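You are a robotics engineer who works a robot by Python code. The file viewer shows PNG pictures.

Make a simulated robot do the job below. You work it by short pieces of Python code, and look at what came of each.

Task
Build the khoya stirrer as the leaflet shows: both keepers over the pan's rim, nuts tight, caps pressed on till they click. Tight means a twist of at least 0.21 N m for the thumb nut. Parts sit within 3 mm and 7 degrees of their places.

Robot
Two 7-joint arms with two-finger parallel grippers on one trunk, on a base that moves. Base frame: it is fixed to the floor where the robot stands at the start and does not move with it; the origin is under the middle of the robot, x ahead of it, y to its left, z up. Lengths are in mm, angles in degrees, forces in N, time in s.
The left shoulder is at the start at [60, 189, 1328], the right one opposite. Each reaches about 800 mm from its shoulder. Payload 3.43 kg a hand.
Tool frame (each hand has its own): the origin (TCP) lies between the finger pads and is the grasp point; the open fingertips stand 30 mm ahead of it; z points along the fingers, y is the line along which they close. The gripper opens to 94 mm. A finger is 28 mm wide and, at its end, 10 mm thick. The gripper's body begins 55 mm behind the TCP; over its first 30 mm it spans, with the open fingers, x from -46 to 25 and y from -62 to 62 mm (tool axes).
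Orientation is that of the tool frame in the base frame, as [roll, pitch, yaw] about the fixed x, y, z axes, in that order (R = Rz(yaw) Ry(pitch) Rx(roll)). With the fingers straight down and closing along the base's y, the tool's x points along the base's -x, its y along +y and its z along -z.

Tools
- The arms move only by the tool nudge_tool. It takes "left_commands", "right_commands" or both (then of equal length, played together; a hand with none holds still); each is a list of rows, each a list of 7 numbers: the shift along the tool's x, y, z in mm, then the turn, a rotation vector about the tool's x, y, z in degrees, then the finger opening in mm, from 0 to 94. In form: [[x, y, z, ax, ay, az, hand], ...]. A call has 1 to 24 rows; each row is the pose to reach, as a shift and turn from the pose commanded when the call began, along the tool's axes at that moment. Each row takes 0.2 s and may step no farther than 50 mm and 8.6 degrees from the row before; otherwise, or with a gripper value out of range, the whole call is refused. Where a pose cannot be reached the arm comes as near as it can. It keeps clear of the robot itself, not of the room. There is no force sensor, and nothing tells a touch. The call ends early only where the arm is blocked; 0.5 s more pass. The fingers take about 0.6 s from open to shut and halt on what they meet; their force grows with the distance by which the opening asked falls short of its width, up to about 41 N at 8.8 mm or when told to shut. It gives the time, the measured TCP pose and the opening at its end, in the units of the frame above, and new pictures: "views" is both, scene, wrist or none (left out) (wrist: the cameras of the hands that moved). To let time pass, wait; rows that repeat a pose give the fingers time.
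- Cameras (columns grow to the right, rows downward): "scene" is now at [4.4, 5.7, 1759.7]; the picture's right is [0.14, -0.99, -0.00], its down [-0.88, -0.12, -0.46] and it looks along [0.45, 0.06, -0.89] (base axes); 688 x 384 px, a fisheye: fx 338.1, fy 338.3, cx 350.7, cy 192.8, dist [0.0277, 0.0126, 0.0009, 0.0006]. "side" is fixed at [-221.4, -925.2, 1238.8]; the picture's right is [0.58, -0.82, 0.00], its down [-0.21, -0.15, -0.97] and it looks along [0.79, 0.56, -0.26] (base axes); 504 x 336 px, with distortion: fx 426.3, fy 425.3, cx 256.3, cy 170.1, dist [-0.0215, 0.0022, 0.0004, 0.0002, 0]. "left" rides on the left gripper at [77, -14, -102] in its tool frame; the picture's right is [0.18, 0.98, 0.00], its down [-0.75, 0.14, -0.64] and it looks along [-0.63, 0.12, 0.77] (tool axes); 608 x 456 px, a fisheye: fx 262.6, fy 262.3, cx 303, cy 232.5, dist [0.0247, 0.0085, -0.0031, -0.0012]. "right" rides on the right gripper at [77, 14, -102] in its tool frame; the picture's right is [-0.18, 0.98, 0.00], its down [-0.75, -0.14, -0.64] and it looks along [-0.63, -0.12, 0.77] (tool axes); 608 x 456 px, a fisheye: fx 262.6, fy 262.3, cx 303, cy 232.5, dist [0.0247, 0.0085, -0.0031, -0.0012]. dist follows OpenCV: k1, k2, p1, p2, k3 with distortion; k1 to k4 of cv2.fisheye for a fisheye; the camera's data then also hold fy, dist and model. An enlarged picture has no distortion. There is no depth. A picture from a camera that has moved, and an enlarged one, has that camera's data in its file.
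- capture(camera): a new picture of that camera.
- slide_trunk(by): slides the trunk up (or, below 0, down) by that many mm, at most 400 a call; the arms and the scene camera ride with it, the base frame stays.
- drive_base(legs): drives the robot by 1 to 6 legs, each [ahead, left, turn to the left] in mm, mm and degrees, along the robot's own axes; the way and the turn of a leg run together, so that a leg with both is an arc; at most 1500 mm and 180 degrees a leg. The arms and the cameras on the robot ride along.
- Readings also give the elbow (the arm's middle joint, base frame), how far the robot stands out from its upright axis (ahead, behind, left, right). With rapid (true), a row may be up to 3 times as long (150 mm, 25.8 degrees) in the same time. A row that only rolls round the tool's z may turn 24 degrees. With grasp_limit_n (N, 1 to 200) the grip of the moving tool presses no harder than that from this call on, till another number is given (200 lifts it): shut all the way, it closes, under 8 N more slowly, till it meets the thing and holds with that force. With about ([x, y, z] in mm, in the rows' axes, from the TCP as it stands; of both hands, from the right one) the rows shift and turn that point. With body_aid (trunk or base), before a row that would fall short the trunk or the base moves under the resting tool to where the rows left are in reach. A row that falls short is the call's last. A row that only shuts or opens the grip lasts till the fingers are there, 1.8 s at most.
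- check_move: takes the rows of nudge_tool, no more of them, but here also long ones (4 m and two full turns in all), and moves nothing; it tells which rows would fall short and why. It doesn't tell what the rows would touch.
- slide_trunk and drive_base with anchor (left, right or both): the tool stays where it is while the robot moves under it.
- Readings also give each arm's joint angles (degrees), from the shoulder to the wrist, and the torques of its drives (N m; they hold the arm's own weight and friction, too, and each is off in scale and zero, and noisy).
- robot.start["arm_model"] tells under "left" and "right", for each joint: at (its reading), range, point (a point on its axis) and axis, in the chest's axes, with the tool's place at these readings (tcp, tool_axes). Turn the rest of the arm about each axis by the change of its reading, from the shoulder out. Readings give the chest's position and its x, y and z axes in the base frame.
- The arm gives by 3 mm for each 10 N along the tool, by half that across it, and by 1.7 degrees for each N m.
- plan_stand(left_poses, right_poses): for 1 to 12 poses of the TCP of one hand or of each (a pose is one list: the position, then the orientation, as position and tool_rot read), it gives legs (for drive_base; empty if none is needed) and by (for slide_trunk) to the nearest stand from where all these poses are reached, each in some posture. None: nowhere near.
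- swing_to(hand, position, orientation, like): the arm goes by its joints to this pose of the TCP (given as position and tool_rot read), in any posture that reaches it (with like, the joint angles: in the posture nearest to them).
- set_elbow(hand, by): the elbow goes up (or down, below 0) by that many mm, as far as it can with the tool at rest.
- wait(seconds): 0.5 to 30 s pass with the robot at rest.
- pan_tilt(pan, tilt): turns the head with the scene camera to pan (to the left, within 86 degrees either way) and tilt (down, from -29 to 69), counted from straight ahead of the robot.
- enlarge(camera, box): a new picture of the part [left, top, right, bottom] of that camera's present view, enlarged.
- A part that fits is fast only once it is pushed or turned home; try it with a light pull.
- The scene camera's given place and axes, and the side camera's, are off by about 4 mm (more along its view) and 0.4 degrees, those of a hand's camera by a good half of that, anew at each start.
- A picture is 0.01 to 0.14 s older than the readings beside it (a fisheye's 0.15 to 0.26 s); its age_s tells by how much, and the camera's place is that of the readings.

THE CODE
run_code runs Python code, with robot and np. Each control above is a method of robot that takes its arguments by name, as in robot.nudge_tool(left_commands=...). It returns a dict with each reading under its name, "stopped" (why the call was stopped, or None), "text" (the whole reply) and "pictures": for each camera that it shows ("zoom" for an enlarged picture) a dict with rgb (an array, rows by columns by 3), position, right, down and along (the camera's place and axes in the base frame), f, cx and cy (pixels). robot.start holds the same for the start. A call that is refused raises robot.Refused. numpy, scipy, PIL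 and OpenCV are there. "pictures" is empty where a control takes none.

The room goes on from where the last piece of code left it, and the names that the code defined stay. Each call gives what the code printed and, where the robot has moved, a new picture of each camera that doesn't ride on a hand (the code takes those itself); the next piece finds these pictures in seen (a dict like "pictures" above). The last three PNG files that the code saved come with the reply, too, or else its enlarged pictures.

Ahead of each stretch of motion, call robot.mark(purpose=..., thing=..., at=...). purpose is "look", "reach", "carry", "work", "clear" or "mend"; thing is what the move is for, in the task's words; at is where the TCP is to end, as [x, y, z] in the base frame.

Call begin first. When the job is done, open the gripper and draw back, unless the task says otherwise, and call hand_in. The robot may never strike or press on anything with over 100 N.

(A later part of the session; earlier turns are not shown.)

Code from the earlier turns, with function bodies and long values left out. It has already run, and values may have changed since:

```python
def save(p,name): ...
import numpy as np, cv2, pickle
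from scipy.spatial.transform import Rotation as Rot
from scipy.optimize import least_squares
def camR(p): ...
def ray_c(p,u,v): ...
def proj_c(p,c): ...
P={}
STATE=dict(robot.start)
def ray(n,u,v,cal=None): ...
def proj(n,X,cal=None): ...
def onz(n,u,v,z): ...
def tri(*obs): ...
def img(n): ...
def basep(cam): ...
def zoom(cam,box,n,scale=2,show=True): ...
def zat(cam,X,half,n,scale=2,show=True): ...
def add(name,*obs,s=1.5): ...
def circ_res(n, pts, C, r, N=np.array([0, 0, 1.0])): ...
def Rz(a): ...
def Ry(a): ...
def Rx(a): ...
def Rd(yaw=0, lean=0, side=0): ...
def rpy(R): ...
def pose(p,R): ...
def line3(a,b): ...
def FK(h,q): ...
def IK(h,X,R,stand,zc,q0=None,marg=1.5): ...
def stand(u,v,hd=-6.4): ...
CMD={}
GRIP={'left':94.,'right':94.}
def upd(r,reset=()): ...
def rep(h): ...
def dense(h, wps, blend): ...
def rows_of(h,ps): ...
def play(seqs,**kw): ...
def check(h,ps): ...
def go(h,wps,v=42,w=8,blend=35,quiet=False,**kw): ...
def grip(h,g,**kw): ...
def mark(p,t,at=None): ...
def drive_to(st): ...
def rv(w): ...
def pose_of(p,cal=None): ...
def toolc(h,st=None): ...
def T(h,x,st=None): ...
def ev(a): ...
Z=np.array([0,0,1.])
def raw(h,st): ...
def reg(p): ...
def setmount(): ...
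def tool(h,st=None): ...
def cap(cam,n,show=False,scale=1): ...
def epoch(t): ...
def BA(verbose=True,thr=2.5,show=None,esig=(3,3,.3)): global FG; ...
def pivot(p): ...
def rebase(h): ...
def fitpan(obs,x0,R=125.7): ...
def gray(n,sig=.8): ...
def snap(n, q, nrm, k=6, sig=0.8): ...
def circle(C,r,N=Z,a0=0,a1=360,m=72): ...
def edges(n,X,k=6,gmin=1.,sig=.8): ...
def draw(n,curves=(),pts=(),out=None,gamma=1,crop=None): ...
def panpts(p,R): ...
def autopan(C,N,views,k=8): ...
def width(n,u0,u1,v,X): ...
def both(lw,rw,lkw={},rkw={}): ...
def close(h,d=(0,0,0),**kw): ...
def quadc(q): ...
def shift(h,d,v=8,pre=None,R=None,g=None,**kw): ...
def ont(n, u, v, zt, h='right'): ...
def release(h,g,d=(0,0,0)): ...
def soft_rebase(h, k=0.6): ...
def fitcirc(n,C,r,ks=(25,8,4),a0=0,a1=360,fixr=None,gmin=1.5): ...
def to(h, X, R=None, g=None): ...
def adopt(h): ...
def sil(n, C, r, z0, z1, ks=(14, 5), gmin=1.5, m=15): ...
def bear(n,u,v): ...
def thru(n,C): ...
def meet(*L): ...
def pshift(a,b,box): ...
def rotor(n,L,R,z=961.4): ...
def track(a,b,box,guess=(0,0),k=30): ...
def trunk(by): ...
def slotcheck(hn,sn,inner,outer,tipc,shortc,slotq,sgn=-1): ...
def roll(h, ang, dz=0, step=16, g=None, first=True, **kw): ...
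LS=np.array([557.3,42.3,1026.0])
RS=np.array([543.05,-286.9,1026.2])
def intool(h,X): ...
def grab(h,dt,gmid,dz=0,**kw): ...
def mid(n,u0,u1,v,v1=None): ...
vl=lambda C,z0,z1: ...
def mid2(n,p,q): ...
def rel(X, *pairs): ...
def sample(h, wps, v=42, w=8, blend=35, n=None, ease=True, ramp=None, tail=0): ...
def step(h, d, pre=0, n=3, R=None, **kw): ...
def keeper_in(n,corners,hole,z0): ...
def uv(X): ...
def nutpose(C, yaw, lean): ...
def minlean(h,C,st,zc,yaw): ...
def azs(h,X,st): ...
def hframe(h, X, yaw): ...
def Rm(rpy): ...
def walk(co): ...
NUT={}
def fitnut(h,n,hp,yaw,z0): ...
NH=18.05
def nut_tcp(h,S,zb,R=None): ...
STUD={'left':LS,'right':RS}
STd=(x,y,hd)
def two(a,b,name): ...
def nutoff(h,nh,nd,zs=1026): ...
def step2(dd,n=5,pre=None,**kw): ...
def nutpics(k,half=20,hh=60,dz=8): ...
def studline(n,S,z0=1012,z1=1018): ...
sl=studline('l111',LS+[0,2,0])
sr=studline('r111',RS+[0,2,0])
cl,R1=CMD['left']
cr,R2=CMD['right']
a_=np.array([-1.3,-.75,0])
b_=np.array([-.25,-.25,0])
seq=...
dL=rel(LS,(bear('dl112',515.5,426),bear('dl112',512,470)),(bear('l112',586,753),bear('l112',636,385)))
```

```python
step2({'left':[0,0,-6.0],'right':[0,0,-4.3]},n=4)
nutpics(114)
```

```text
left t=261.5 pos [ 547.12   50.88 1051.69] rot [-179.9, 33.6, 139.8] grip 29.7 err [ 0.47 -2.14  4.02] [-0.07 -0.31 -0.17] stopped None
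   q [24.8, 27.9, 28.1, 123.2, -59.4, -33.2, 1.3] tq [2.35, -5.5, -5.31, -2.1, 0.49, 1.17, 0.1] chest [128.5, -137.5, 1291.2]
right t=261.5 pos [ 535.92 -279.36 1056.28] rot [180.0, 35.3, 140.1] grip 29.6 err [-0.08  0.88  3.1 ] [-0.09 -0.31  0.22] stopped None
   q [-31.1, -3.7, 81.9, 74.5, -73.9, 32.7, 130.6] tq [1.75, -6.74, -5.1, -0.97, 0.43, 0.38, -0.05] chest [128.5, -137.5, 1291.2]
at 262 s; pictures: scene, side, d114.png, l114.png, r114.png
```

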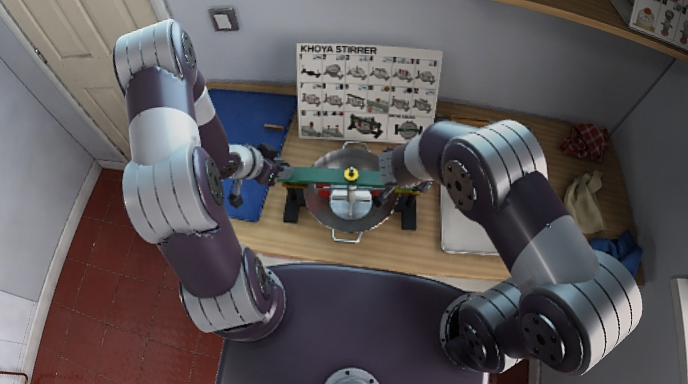

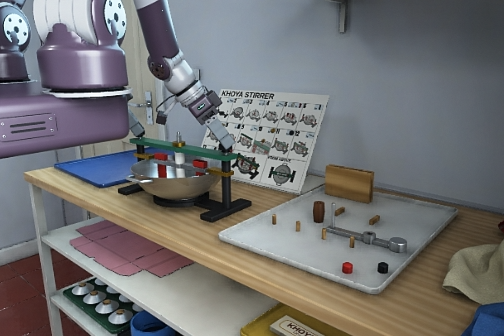

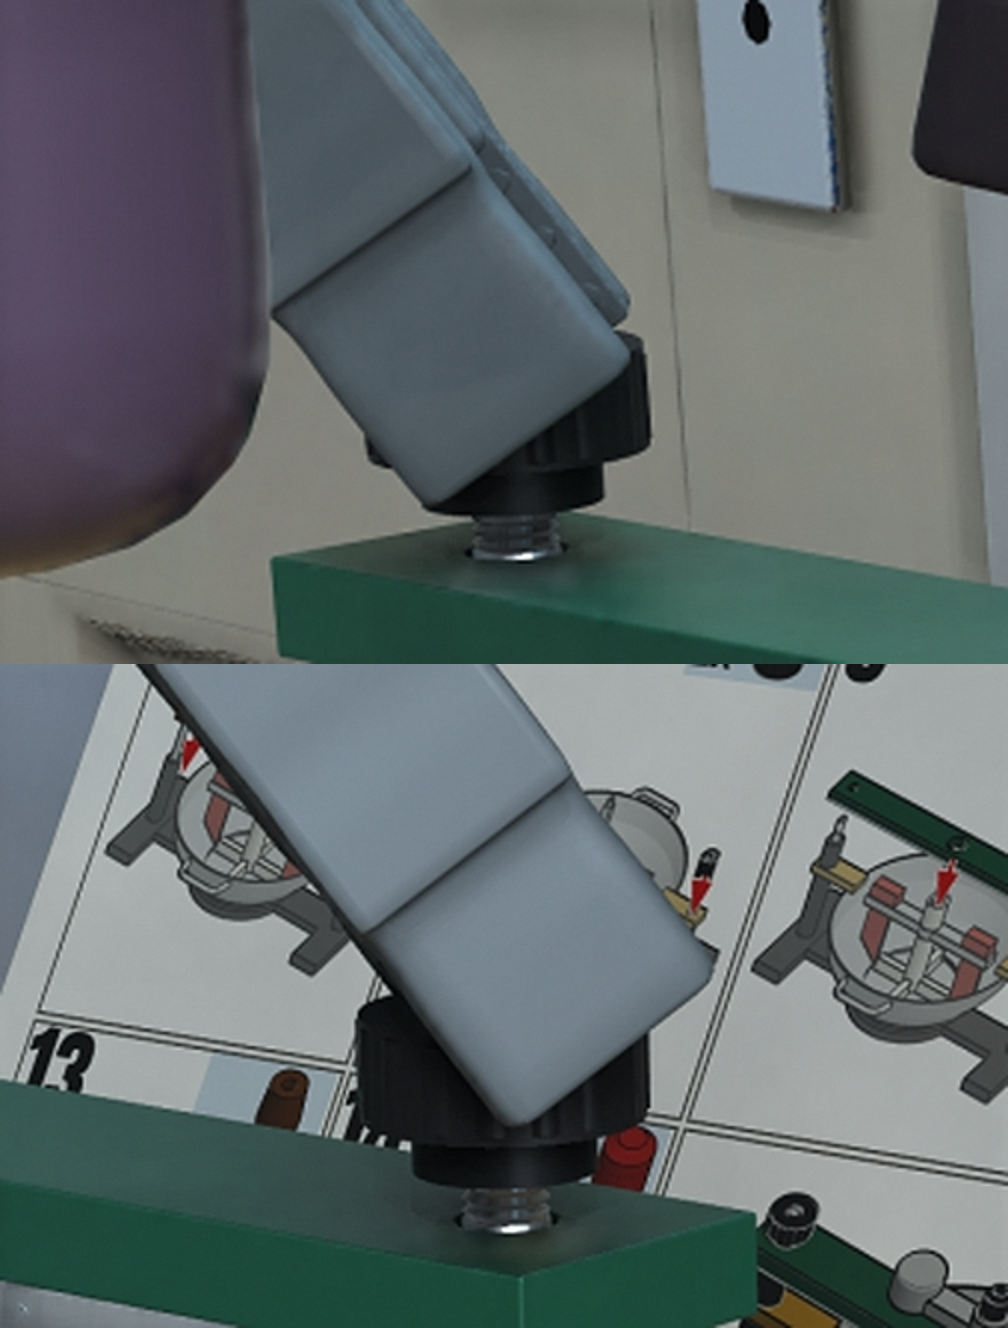

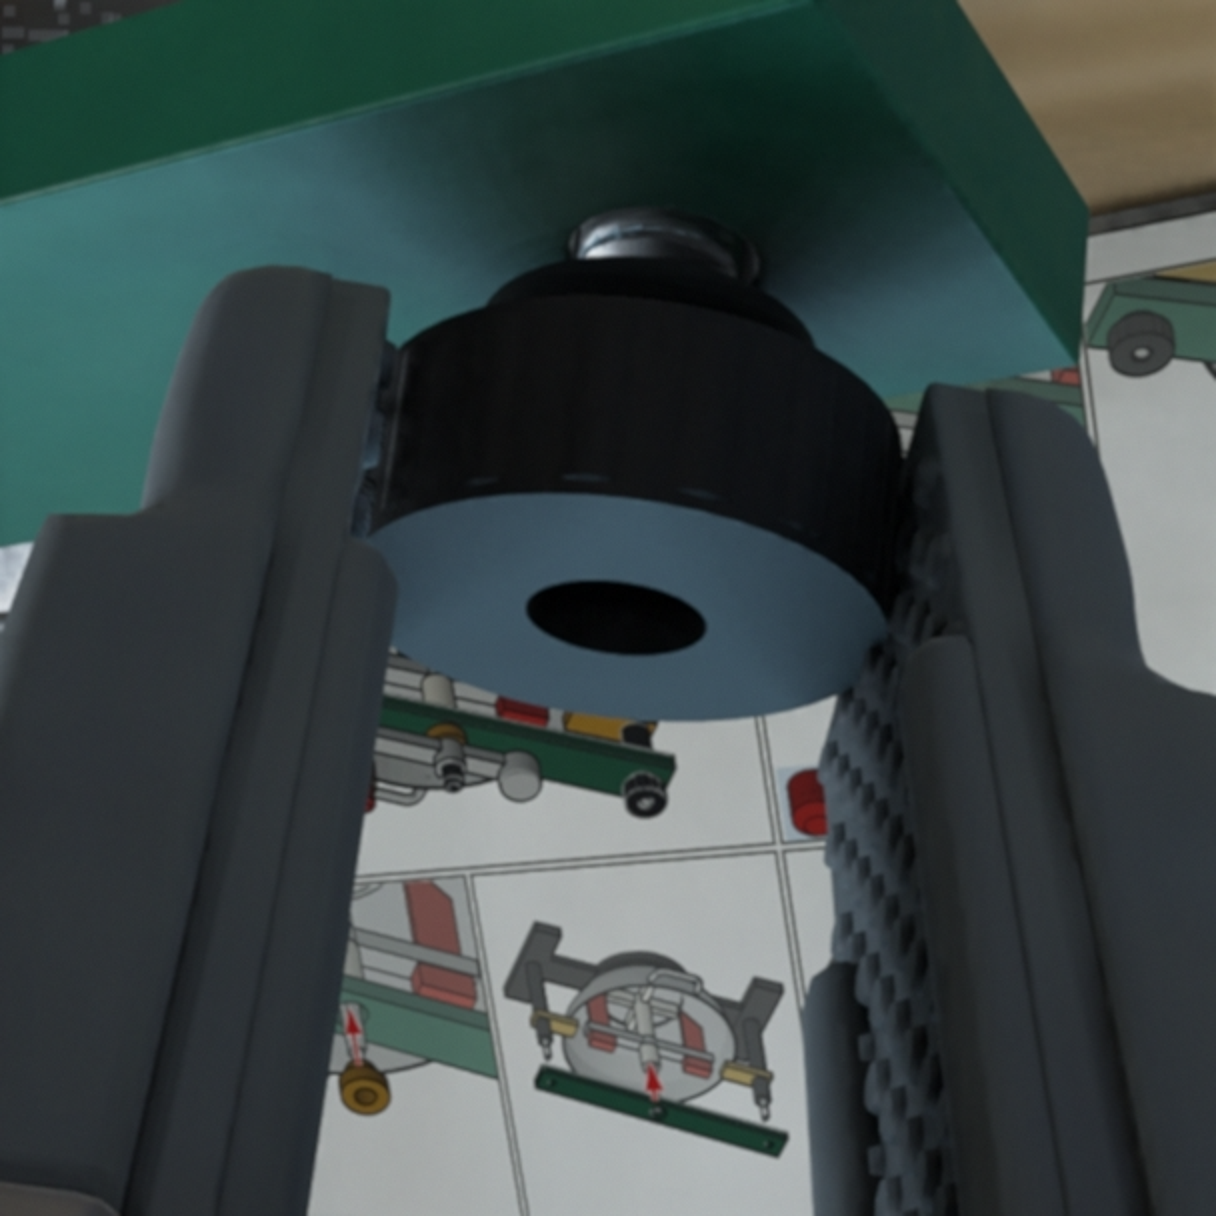

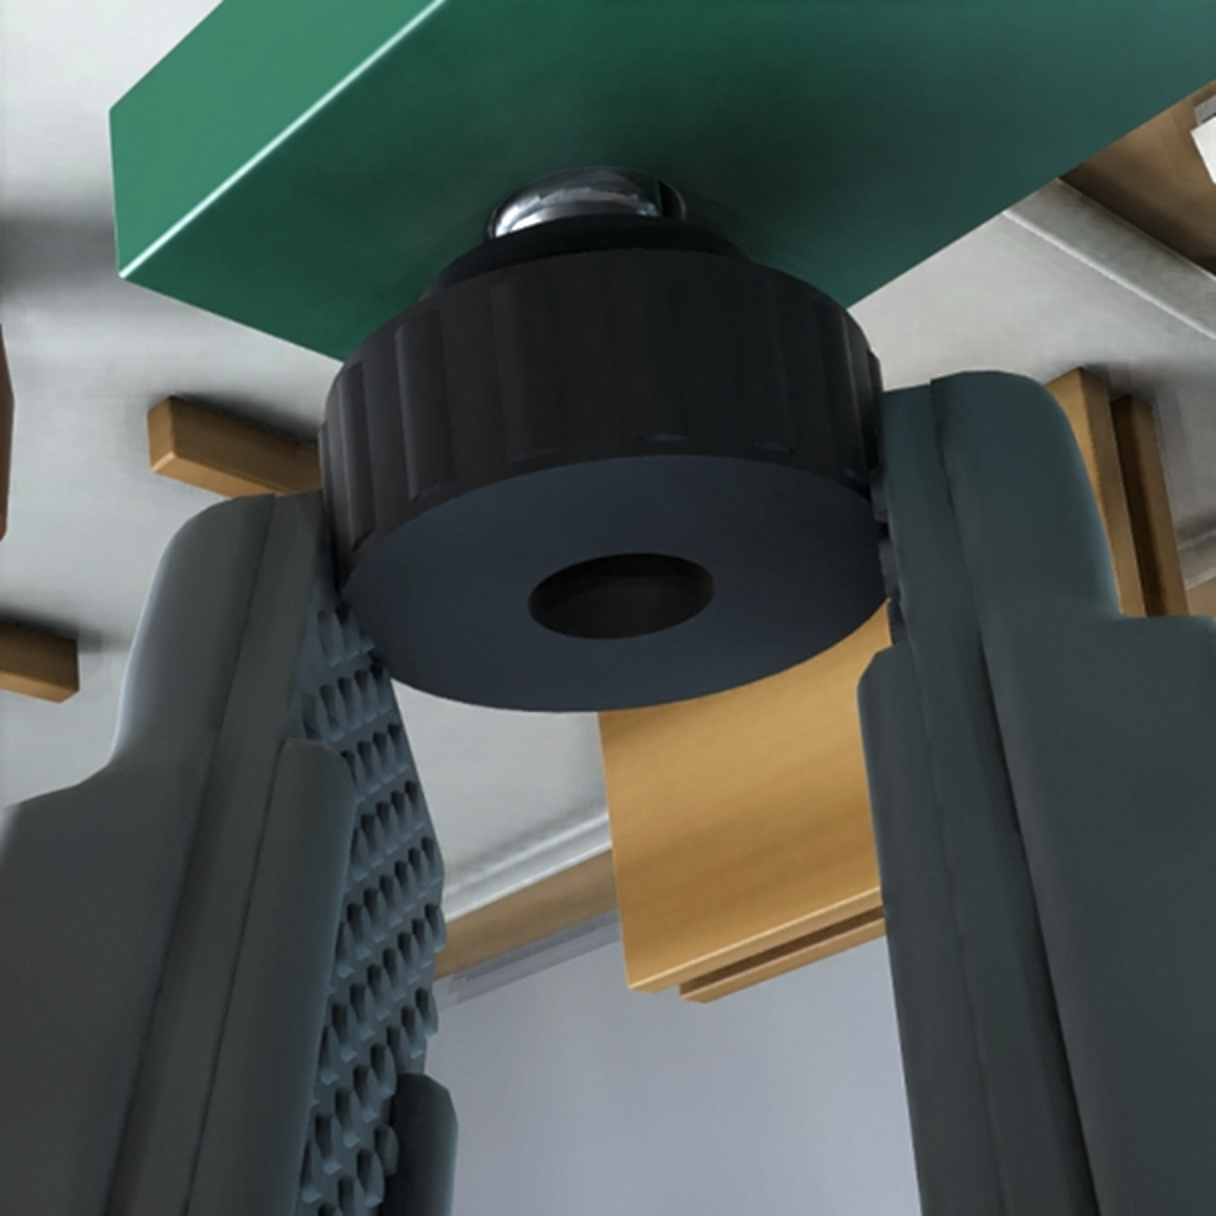

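```python
SC={}
for h in ('left','right'):
    c,R=CMD[h]; print(h,'cmd-space nut',c+R@NUT[h][0],'measured',T(h,NUT[h][0]))
    SC[h]=np.r_[(.5*(c+R@NUT[h][0])+.25*T(h,NUT[h][0])+.25*STUD[h])[:2],1032.6]
print(SC)
AZ={h:azs(h,STUD[h],STd)[0] for h in SC}; print(AZ)
def regrip(h,g=48):
    c,R=CMD[h]; l0={'left':33.2,'right':35.2}[h]; top0=c+R@NUT[h][0]; az=AZ[h]
    ps=[(c+[0,0,2.5],R,g)]
    ys=[.1,.28,.47,.66,.83,.95,1,1,1,1]; ls=[1,1,.98,.92,.82,.66,.45,.22,.05,0]
    for a,b in zip(ys,ls):
        Rk=Rd(-40+(az+40)*a,l0*b); pt=NUT[h][0]*b+np.array([0,0,15.5])*(1-b); top=np.r_[(top0*b+SC[h]*(1-b))[:2],SC[h][2]]
        ps.append((top-Rk@pt,Rk,g))
    X=ps[-1][0]; N=10; wt=np.array([.45,.85,1,1,1,1,.9,.6,.25,.03]); k=np.cumsum(wt)/wt.sum()
    ps+=[(X,Rd(az+163*x),g) for x in k]
    return ps
seq={h:regrip(h) for h in SC}
for h in seq:
    p=[CMD[h]]+seq[h]; print(h,[round(np.degrees(np.linalg.norm(Rot.from_matrix(a[1].T@b[1]).as_rotvec())),1) for a,b in zip(p,p[1:])])
r=robot.check_move(**{h+'_commands':rows_of(h,p) for h,p in seq.items()}); print(r['text'])
```

```text
left cmd-space nut [ 557.1    44.29 1029.42] measured [ 557.64   42.09 1033.51]
right cmd-space nut [ 543.21 -286.45 1029.39] measured [ 543.28 -285.58 1032.53]
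{'left': array([ 557.28,   43.24, 1032.6 ]), 'right': array([ 543.19, -286.35, 1032.6 ])}
{'left': np.float64(0.3432978265625584), 'right': np.float64(7.247704337227886)}
left [np.float64(0.0), np.float64(4.1), np.float64(7.3), np.float64(7.7), np.float64(7.9), np.float64(7.6), np.float64(7.2), np.float64(7.3), np.float64(7.6), np.float64(5.6), np.float64(1.7), np.float64(10.4), np.float64(19.6), np.float64(23.0), np.float64(23.0), np.float64(23.0), np.float64(23.0), np.float64(20.7), np.float64(13.8), np.float64(5.8), np.float64(0.7)]
right [np.float64(0.0), np.float64(4.7), np.float64(8.5), np.float64(9.0), np.float64(9.2), np.float64(8.8), np.float64(8.0), np.float64(7.8), np.float64(8.1), np.float64(6.0), np.float64(1.8), np.float64(10.4), np.float64(19.6), np.float64(23.0), np.float64(23.0), np.float64(23.0), np.float64(23.0), np.float64(20.7), np.float64(13.8), np.float64(5.8), np.float64(0.7)]
left hand would fall short: row 18, 19, 20, 21 (row 18: joint 5 at its end (1 is at the shoulder); short by 0.0 mm and 25.0 degrees; another posture of the arm reaches the last pose; with body_aid the robot looks for a place from which the rows are in reach)
right hand would fall short: row 9, 10, 11, 12, 13, 14, 15, 16, 17, 18, 19, 20, 21 (row 9: the arm can't take that pose from this posture; short by 2.0 mm and 5.0 degrees; another posture of the arm reaches the last pose; with body_aid the robot looks for a place from which the rows are in reach)
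at 262 s; pictures: scene, side
```

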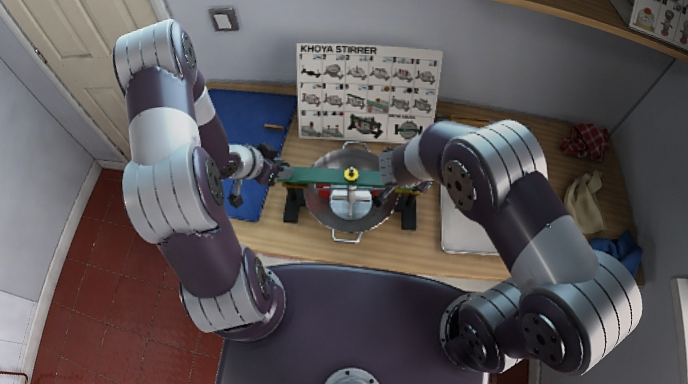

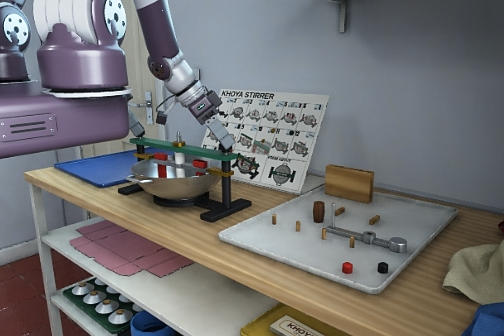

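```python
def upright(h,ya,la,g=48):
    c,R=CMD[h]; l0={'left':33.2,'right':35.2}[h]; top0=c+R@NUT[h][0]
    ps=[(c+[0,0,2.5],R,g)]
    for y_,l_ in zip(ya,la):
        b=l_/l0; Rk=Rd(y_,l_); pt=NUT[h][0]*b+np.array([0,0,15.5])*(1-b); top=np.r_[(top0*b+SC[h]*(1-b))[:2],SC[h][2]]
        ps.append((top-Rk@pt,Rk,g))
    return ps
def test(h,ps):
    X=ps[-1][0]; az=AZ[h]; g=ps[-1][2]; y0=np.degrees(np.arctan2(-ps[-1][1][1,0],-ps[-1][1][0,0]))
    out=[]
    for tgt in (az+163,az-163):
        q=ps+[(X,Rd(y0+(tgt-y0)*k/4),g) for k in (1,2,3,4)]
        r=robot.check_move(**{h+'_commands':rows_of(h,q)}); out.append(r['text'][:230])
    return len(ps),out,{k:v for k,v in r.items() if k not in('text','pictures','stopped')}
print(test('right',upright('right',[-40,-39,-37,-33,-27,-20],[32,25,17,10,4,0])))
for yend in (0,3,8):
    ya=list(np.linspace(-40,yend,7)[1:])+[yend*.8,yend*.6,yend*.4,0,0,0]; la=[33]*5+[32,27,20,13,7,2,0]
    print(yend,test('left',upright('left',ya,la)))
```

```text
(7, ['right hand would fall short: row 11 (row 11: joint 5 at its end (1 is at the shoulder); short by 0.0 mm and 28.0 degrees; another posture of the arm reaches the last pose; with body_aid the robot looks for a place from which the r', 'every row is in reach'], {'every row is in reach': ''})
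0 (13, ['left hand would fall short: row 17 (row 17: joint 5 at its end (1 is at the shoulder); short by 1.0 mm and 22.0 degrees; another posture of the arm reaches the last pose; with body_aid the robot looks for a place from which the ro', 'every row is in reach'], {'every row is in reach': ''})
3 (13, ['left hand would fall short: row 17 (row 17: joint 5 at its end (1 is at the shoulder); short by 1.0 mm and 22.0 degrees; another posture of the arm reaches the last pose; with body_aid the robot looks for a place from which the ro', 'every row is in reach'], {'every row is in reach': ''})
8 (13, ['left hand would fall short: row 17 (row 17: joint 5 at its end (1 is at the shoulder); short by 1.0 mm and 22.0 degrees; another posture of the arm reaches the last pose; with body_aid the robot looks for a place from which the ro', 'every row is in reach'], {'every row is in reach': ''})
at 262 s; pictures: scene, side
```

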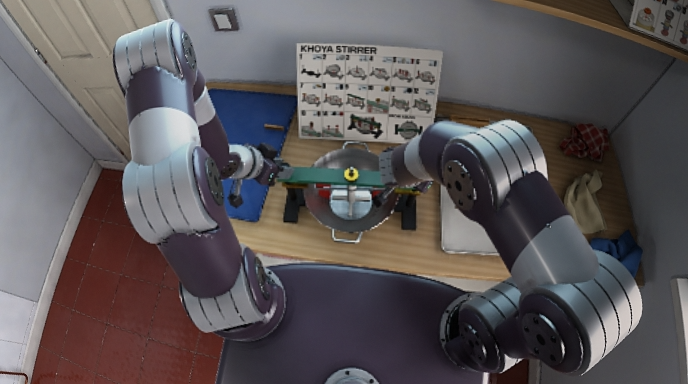

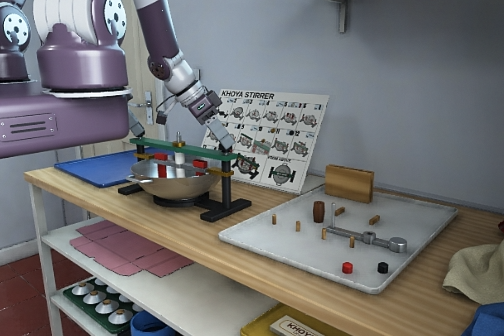

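```python
import re
def scan(h,ps):
    X=ps[-1][0]; az=AZ[h]; g=ps[-1][2]; y0=np.degrees(np.arctan2(-ps[-1][1][1,0],-ps[-1][1][0,0])); out=[]
    for sg in (1,-1):
        ys=[az+sg*a for a in (60,120,135,150,165,180,200,240,280)]
        q=ps+[(X,Rd(y_),g) for y_ in ys]
        t=robot.check_move(**{h+'_commands':rows_of(h,q)})['text']
        m=re.search(r'\(row (\d+): (.*?); short by ([\d.]+) mm and ([\d.]+) deg',t)
        out.append((round(ys[int(m[1])-1-len(ps)]-az-sg*float(m[4])) if int(m[1])>len(ps) else 'row '+m[1],m[2][:22]) if m else t[:40])
    return out
print('R a',scan('right',upright('right',[-40,-39,-37,-33,-27,-20],[32,25,17,10,4,0])))
print('R b',scan('right',upright('right',[-45,-50,-55,-55,-55,-55,-55],[32,26,20,13,7,3,0])))
print('R c',scan('right',upright('right',[-33,-26,-19,-12,-5,2,7],[31,26,20,14,9,4,0])))
for yend in (0,15):
    ya=list(np.linspace(-40,yend,7)[1:])+[yend,yend,yend,yend,yend,yend]; la=[33]*5+[32,27,20,13,7,2,0]
    print('L',yend,scan('left',upright('left',ya,la)))
print('L direct',scan('left',upright('left',[-40,-39,-37,-33,-27,-20],[32,25,17,10,4,0])))
```

```text
R a [(107, 'joint 3, 5 at its end '), (-173, 'joint 7 at its end (1 ')]
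R b [(107, 'joint 3, 5 at its end '), (-173, 'joint 7 at its end (1 ')]
R c [(107, 'joint 3, 5 at its end '), (-176, 'joint 7 at its end (1 ')]
L 0 [(126, 'joint 5 at its end (1 '), (-176, 'joint 7 at its end (1 ')]
L 15 [('row 11', "the arm can't take tha"), ('row 11', "the arm can't take tha")]
L direct [('row 7', 'joint 5 at its end (1 '), ('row 7', 'joint 5 at its end (1 ')]
at 262 s; pictures: scene, side
```

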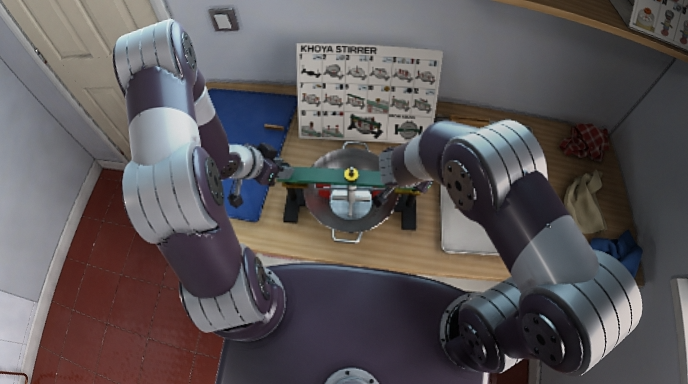

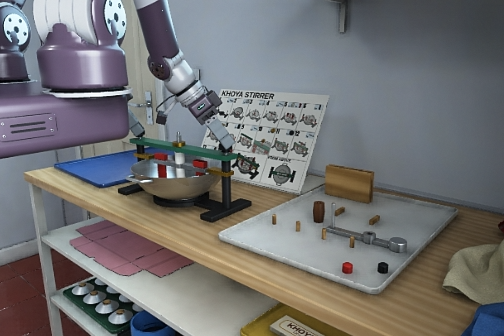

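```python
pl=upright('left',[-36,-29,-21.5,-14,-7,-1.5,1,1,1,1,1,1,1],[33.2,33.2,33,33,32.5,31,27,20.5,13.5,7,2.3,.3,0])
tt=np.array([.03,.1,.19,.29,.4,.51,.62,.73,.83,.91,.97,.997,1])
pr=upright('right',-40+47*tt,35.2*(1-tt))
print(scan('left',pl),scan('right',pr))
r=robot.check_move(left_commands=rows_of('left',pl),right_commands=rows_of('right',pr)); print(r['text'])
if 'every row' in r['text']:
    mark('reach','thumb nuts',pr[-1][0])
    play({'left':pl,'right':pr}); rep('left'); rep('right')
    print({k:v for k,v in STATE.items() if 'allow' in k})
    nutpics(115,hh=70,dz=4)
```

```text
[(126, 'joint 5 at its end (1 '), (-176, 'joint 7 at its end (1 ')] [(103, 'joint 5 at its end (1 '), (-176, 'joint 7 at its end (1 ')]
every row is in reach
left t=265.0 pos [ 558.81   40.47 1048.84] rot [179.9, -0.2, -179.0] grip 47.8 err [ 1.53 -2.77  0.74] [ 0.15  0.07 -0.08] stopped None
   q [6.5, 40.6, 2.1, 120.7, -0.4, 16.6, 1.6] tq [0.01, -8.94, -8.08, -2.92, -0.09, -0.04, 0.09] chest [130.1, -138.4, 1289.3]
right t=265.0 pos [ 542.85 -287.19 1047.94] rot [-179.9, 0.4, -173.1] grip 48.5 err [-0.34 -0.84 -0.16] [-0.14 -0.54  0.09] stopped None
   q [-13.5, 46.7, -5.1, 117.2, -0.4, 20.5, 0.3] tq [0.97, -14.97, -6.26, -2.9, -0.05, -0.22, -0.02] chest [130.1, -138.4, 1289.3]
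{"left joints allow a turn about the tool's z of": [170.0, -170.0], "right joints allow a turn about the tool's z of": [170.0, -170.0]}
at 265 s; pictures: scene, side, d115.png, l115.png, r115.png
```

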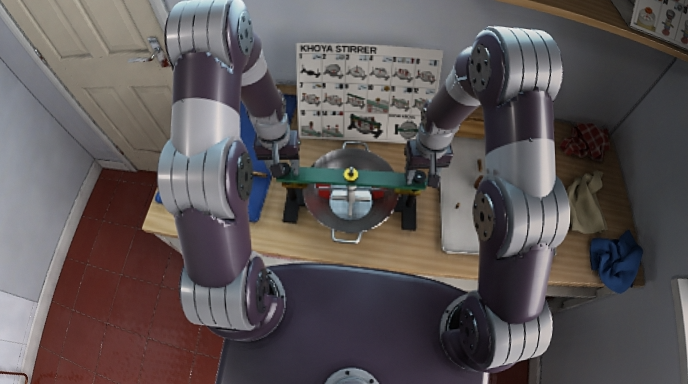

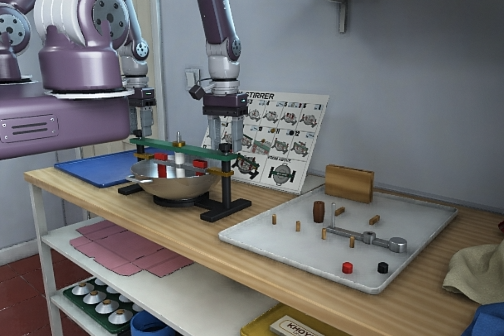

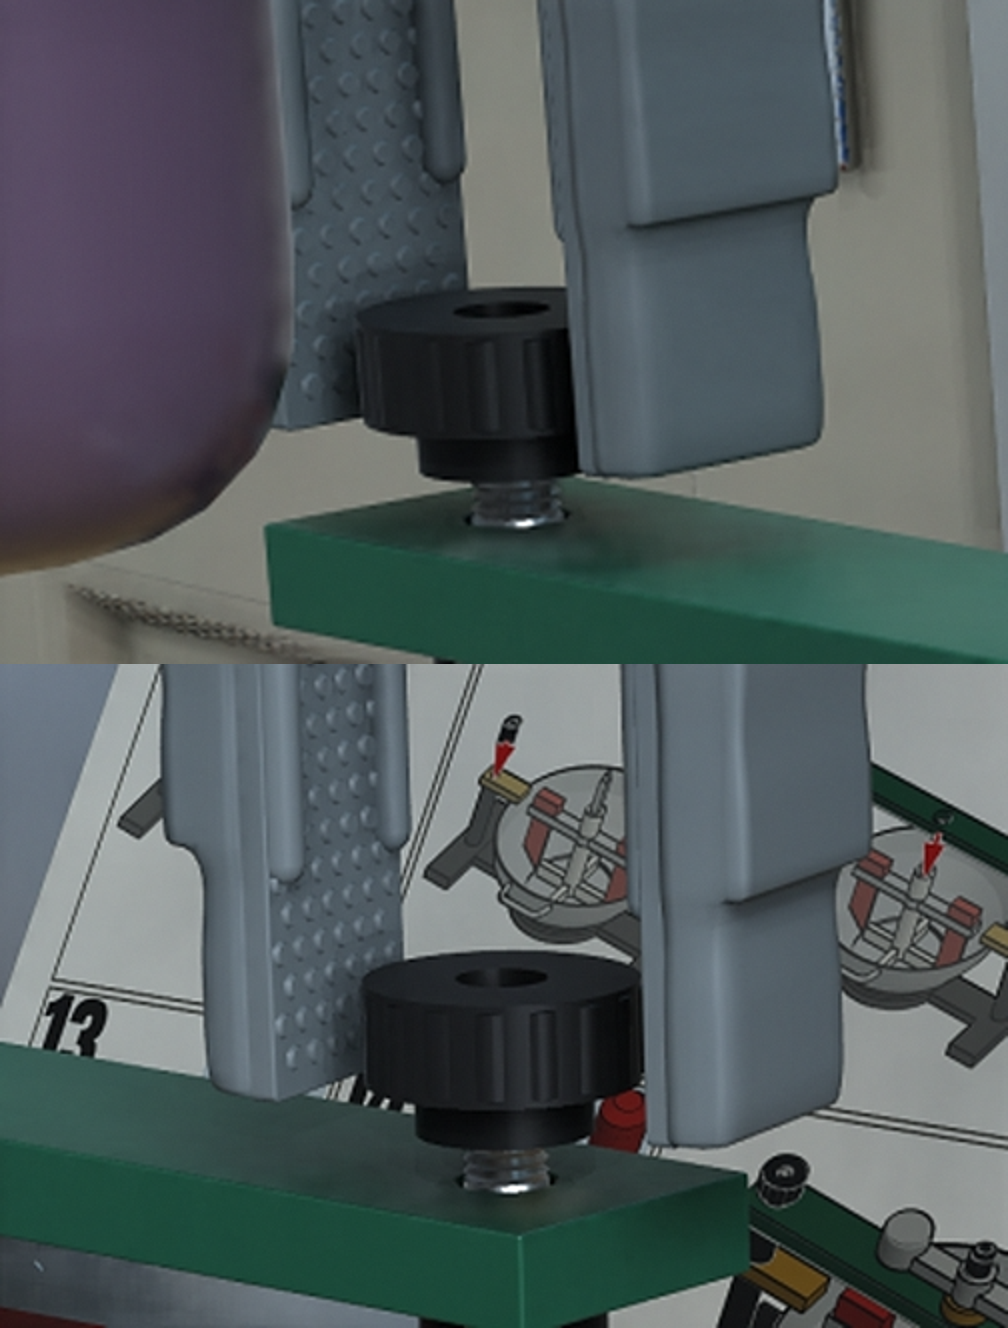

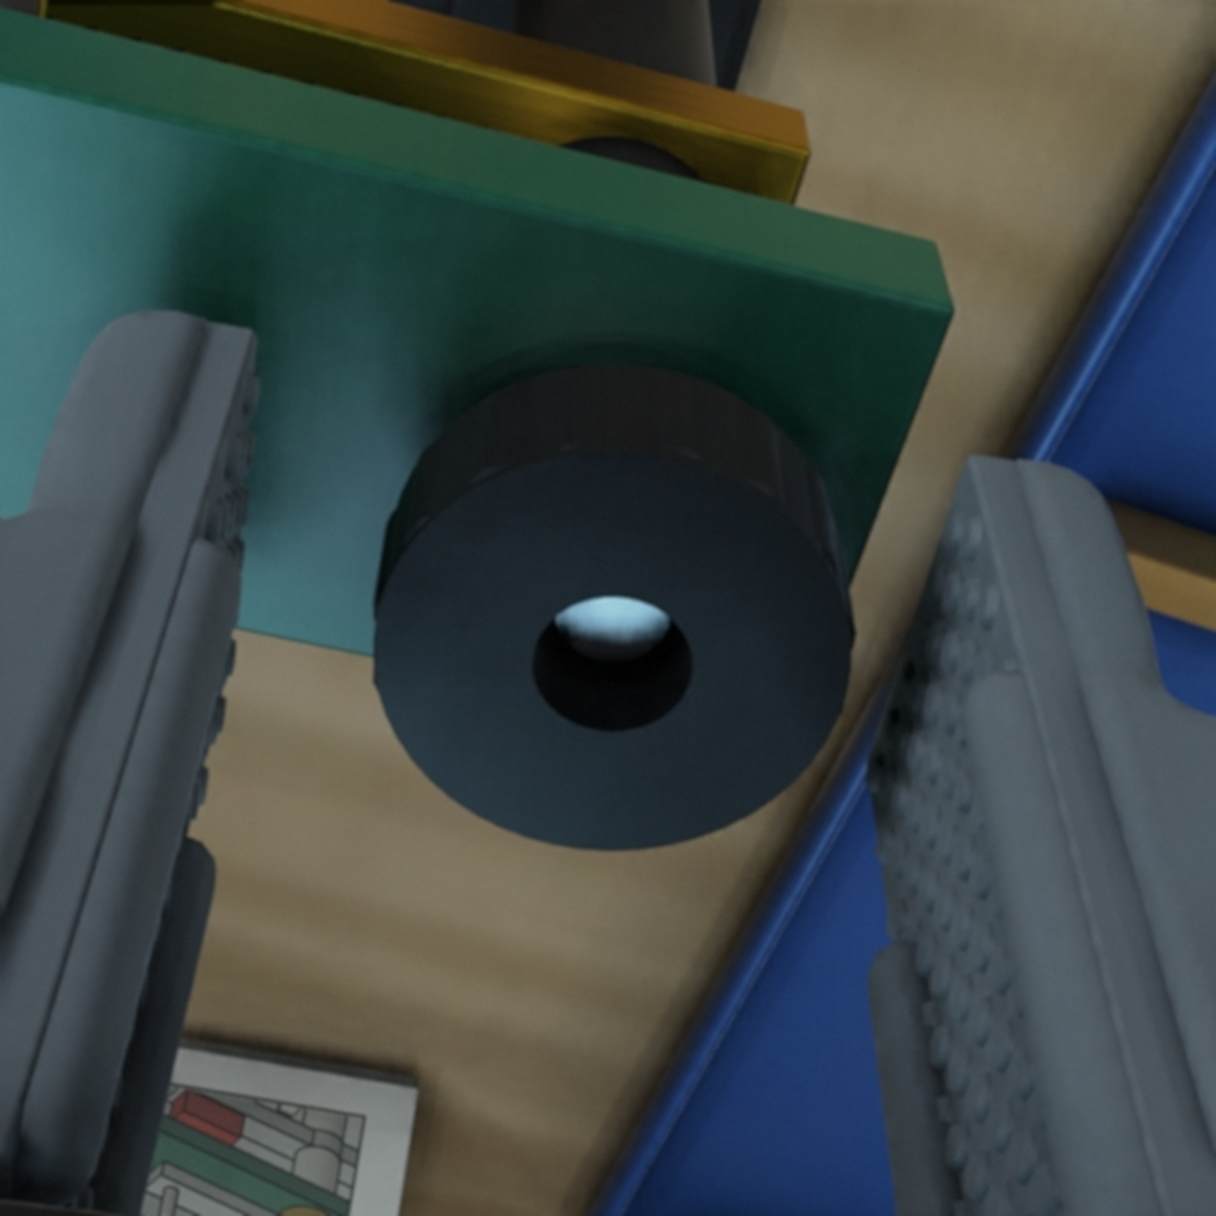

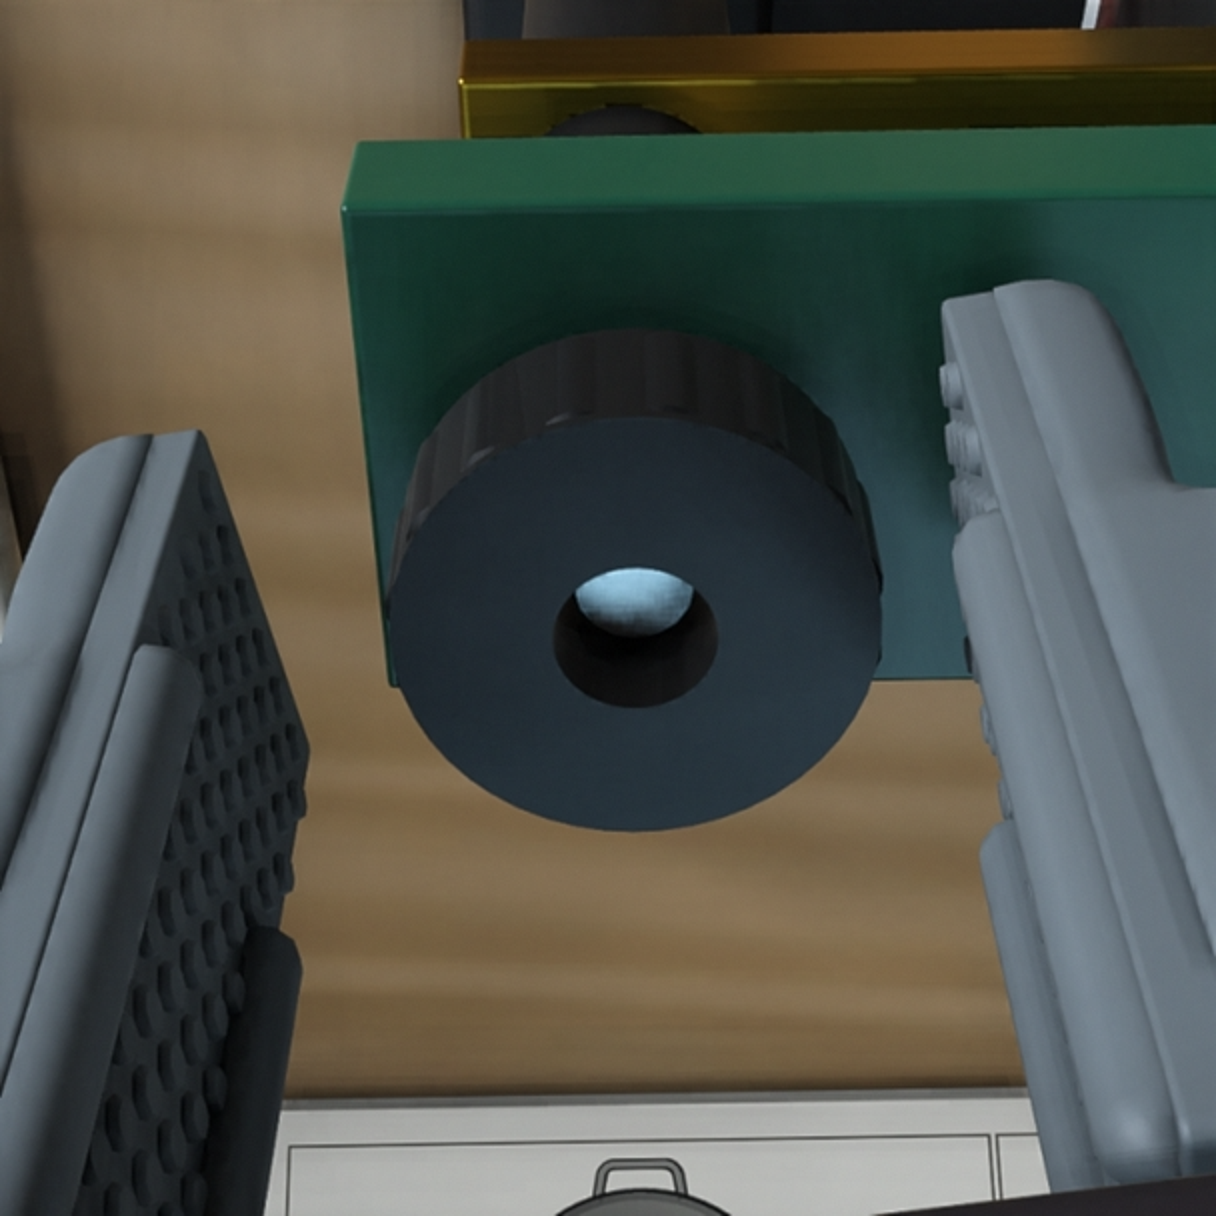

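```python
def nuttop(h,n,z=1032.6,C0=None):
    o,R=tool(h); yaw=np.degrees(np.arctan2(-R[1,0],-R[0,0]))
    C=np.r_[(STUD[h] if C0 is None else C0)[:2],z]; cam=pose_of(P[n])[0]
    g=fitcirc(n,C,5.37,ks=(45,20,8),a0=yaw-110,a1=yaw+110,gmin=.5,fixr=5.37)
    f=fitcirc(n,g[0],16,ks=(12,6,4),a0=yaw-65,a1=yaw+65,gmin=.5); g=fitcirc(n,f[0],5.37,ks=(8,4),gmin=.5)
    # joint fit of hole and far rim, common centre
    e1=edges(n,circle(g[0],g[1]),4,.5); e2=edges(n,circle(f[0],f[1],Z,yaw-70,yaw+70),4,.5)
    s=least_squares(lambda x:np.r_[circ_res(n,e1,x,5.37),circ_res(n,e2,x,16.)],g[0],loss='cauchy')
    print(h,'at z',z,'hole',R.T@(g[0]-o),round(g[1],2),'rim',R.T@(f[0]-o),round(f[1],2),'free',R.T@(s.x-o),s.x,np.median(np.abs(s.fun)).round(2))
    return s.x,g[0]
NL=nuttop('left','l115'); NR=nuttop('right','r115')
print(scan('left',[CMD['left']+(48,)]),scan('right',[CMD['right']+(48,)]))
for h in SC:
    ps=roll(h,163,step=22); print(h,len(ps),robot.check_move(**{h+'_commands':rows_of(h,ps)})['text'])
```

```text
left at z 1032.6 hole [ 0.85  1.99 16.25] 5.4 rim [ 0.89  2.   16.25] 16.07 free [ 1.1   1.95 15.88] [ 557.66   42.44 1032.97] 0.23
right at z 1032.6 hole [ 1.    2.28 15.33] 5.34 rim [ 0.95  2.27 15.33] 15.82 free [ 0.39  2.18 16.28] [ 542.35 -285.11 1031.65] 0.22
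[(-140, 'joint 7 at its end (1 '), (-177, 'joint 7 at its end (1 ')] [(177, 'joint 7 at its end (1 '), (-176, 'joint 7 at its end (1 ')]
left 10 every row is in reach
right 10 every row is in reach
at 265 s; pictures: scene, side
```

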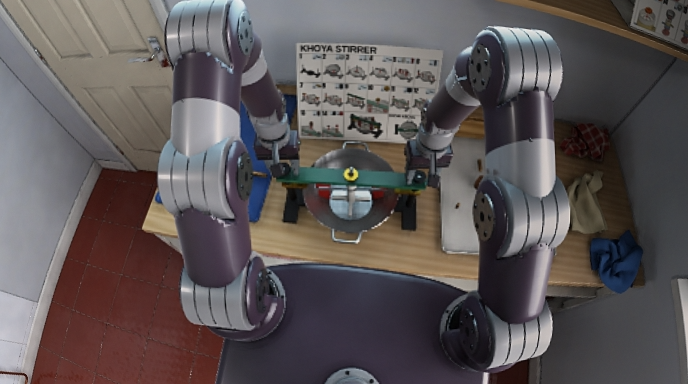

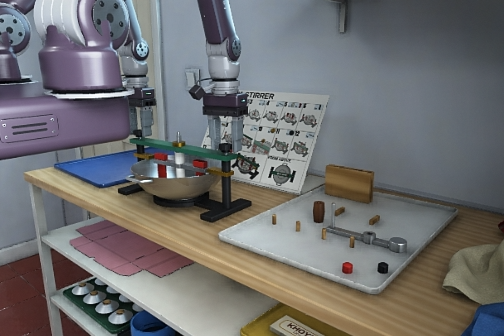

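```python
def wind(h,ang,d=(0,0,0),g=None,step=22):
    c,R=CMD[h]; g=GRIP[h] if g is None else g; c2=c+np.array(d,float)
    up=[.4,.85]; dn=[.8,.4,.1,.01]; m=max(0,int(np.ceil(abs(ang)/step-sum(up)-sum(dn)))); wt=np.array(up+[1]*m+dn); k=np.cumsum(wt)/wt.sum()
    return ([(c2,Rz(np.sign(ang)*3)@R,g)] if np.any(d) else [])+[(c2,Rz((np.sign(ang)*3 if np.any(d) else 0)*(1-x)+ang*x)@R,g) for x in k]
seq={'left':wind('left',163,CMD['left'][1]@[.9,1.8,0]+[0,0,-.7],44),'right':wind('right',163,CMD['right'][1]@[.55,2.0,0]+[0,0,-.7],44)}
r=robot.check_move(**{h+'_commands':rows_of(h,p) for h,p in seq.items()}); print(r['text'])
if 'every row' in r['text']:
    play(seq); rep('left'); rep('right')
    nutpics(116,hh=70,dz=4)
    NL=nuttop('left','l116'); NR=nuttop('right','r116')
```

```text
every row is in reach
left t=267.5 pos [ 558.28   43.74 1048.13] rot [-179.8, 0.3, -16.1] grip 43.8 err [ 1.93 -1.28  0.73] [ 0.27  0.29 -0.18] stopped None
   q [6.7, 38.3, 6.3, 118.3, -1.0, 17.2, 165.0] tq [-0.37, -9.32, -8.36, -2.81, -0.17, 0.03, 0.09] chest [130.3, -138.4, 1289.3]
right t=267.5 pos [ 541.73 -285.07 1047.77] rot [179.9, -0.2, -10.1] grip 44.5 err [-0.67 -0.64  0.37] [-0.13 -0.13  0.05] stopped None
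   q [-13.9, 44.3, 0.0, 114.5, -0.6, 20.9, -162.1] tq [1.16, -14.83, -6.81, -2.87, 0.02, -0.22, 0.0] chest [130.3, -138.4, 1289.3]
left at z 1032.6 hole [ 1.4  -0.1  15.52] 5.37 rim [ 1.34 -0.12 15.52] 15.89 free [ 1.1  -0.06 15.96] [ 559.27   43.57 1032.16] 0.28
right at z 1032.6 hole [ 0.25 -0.21 15.17] 5.39 rim [ 0.21 -0.21 15.17] 15.89 free [-0.04 -0.26 15.63] [ 541.77 -284.84 1032.14] 0.31
at 268 s; pictures: scene, side, d116.png, l116.png, r116.png
```

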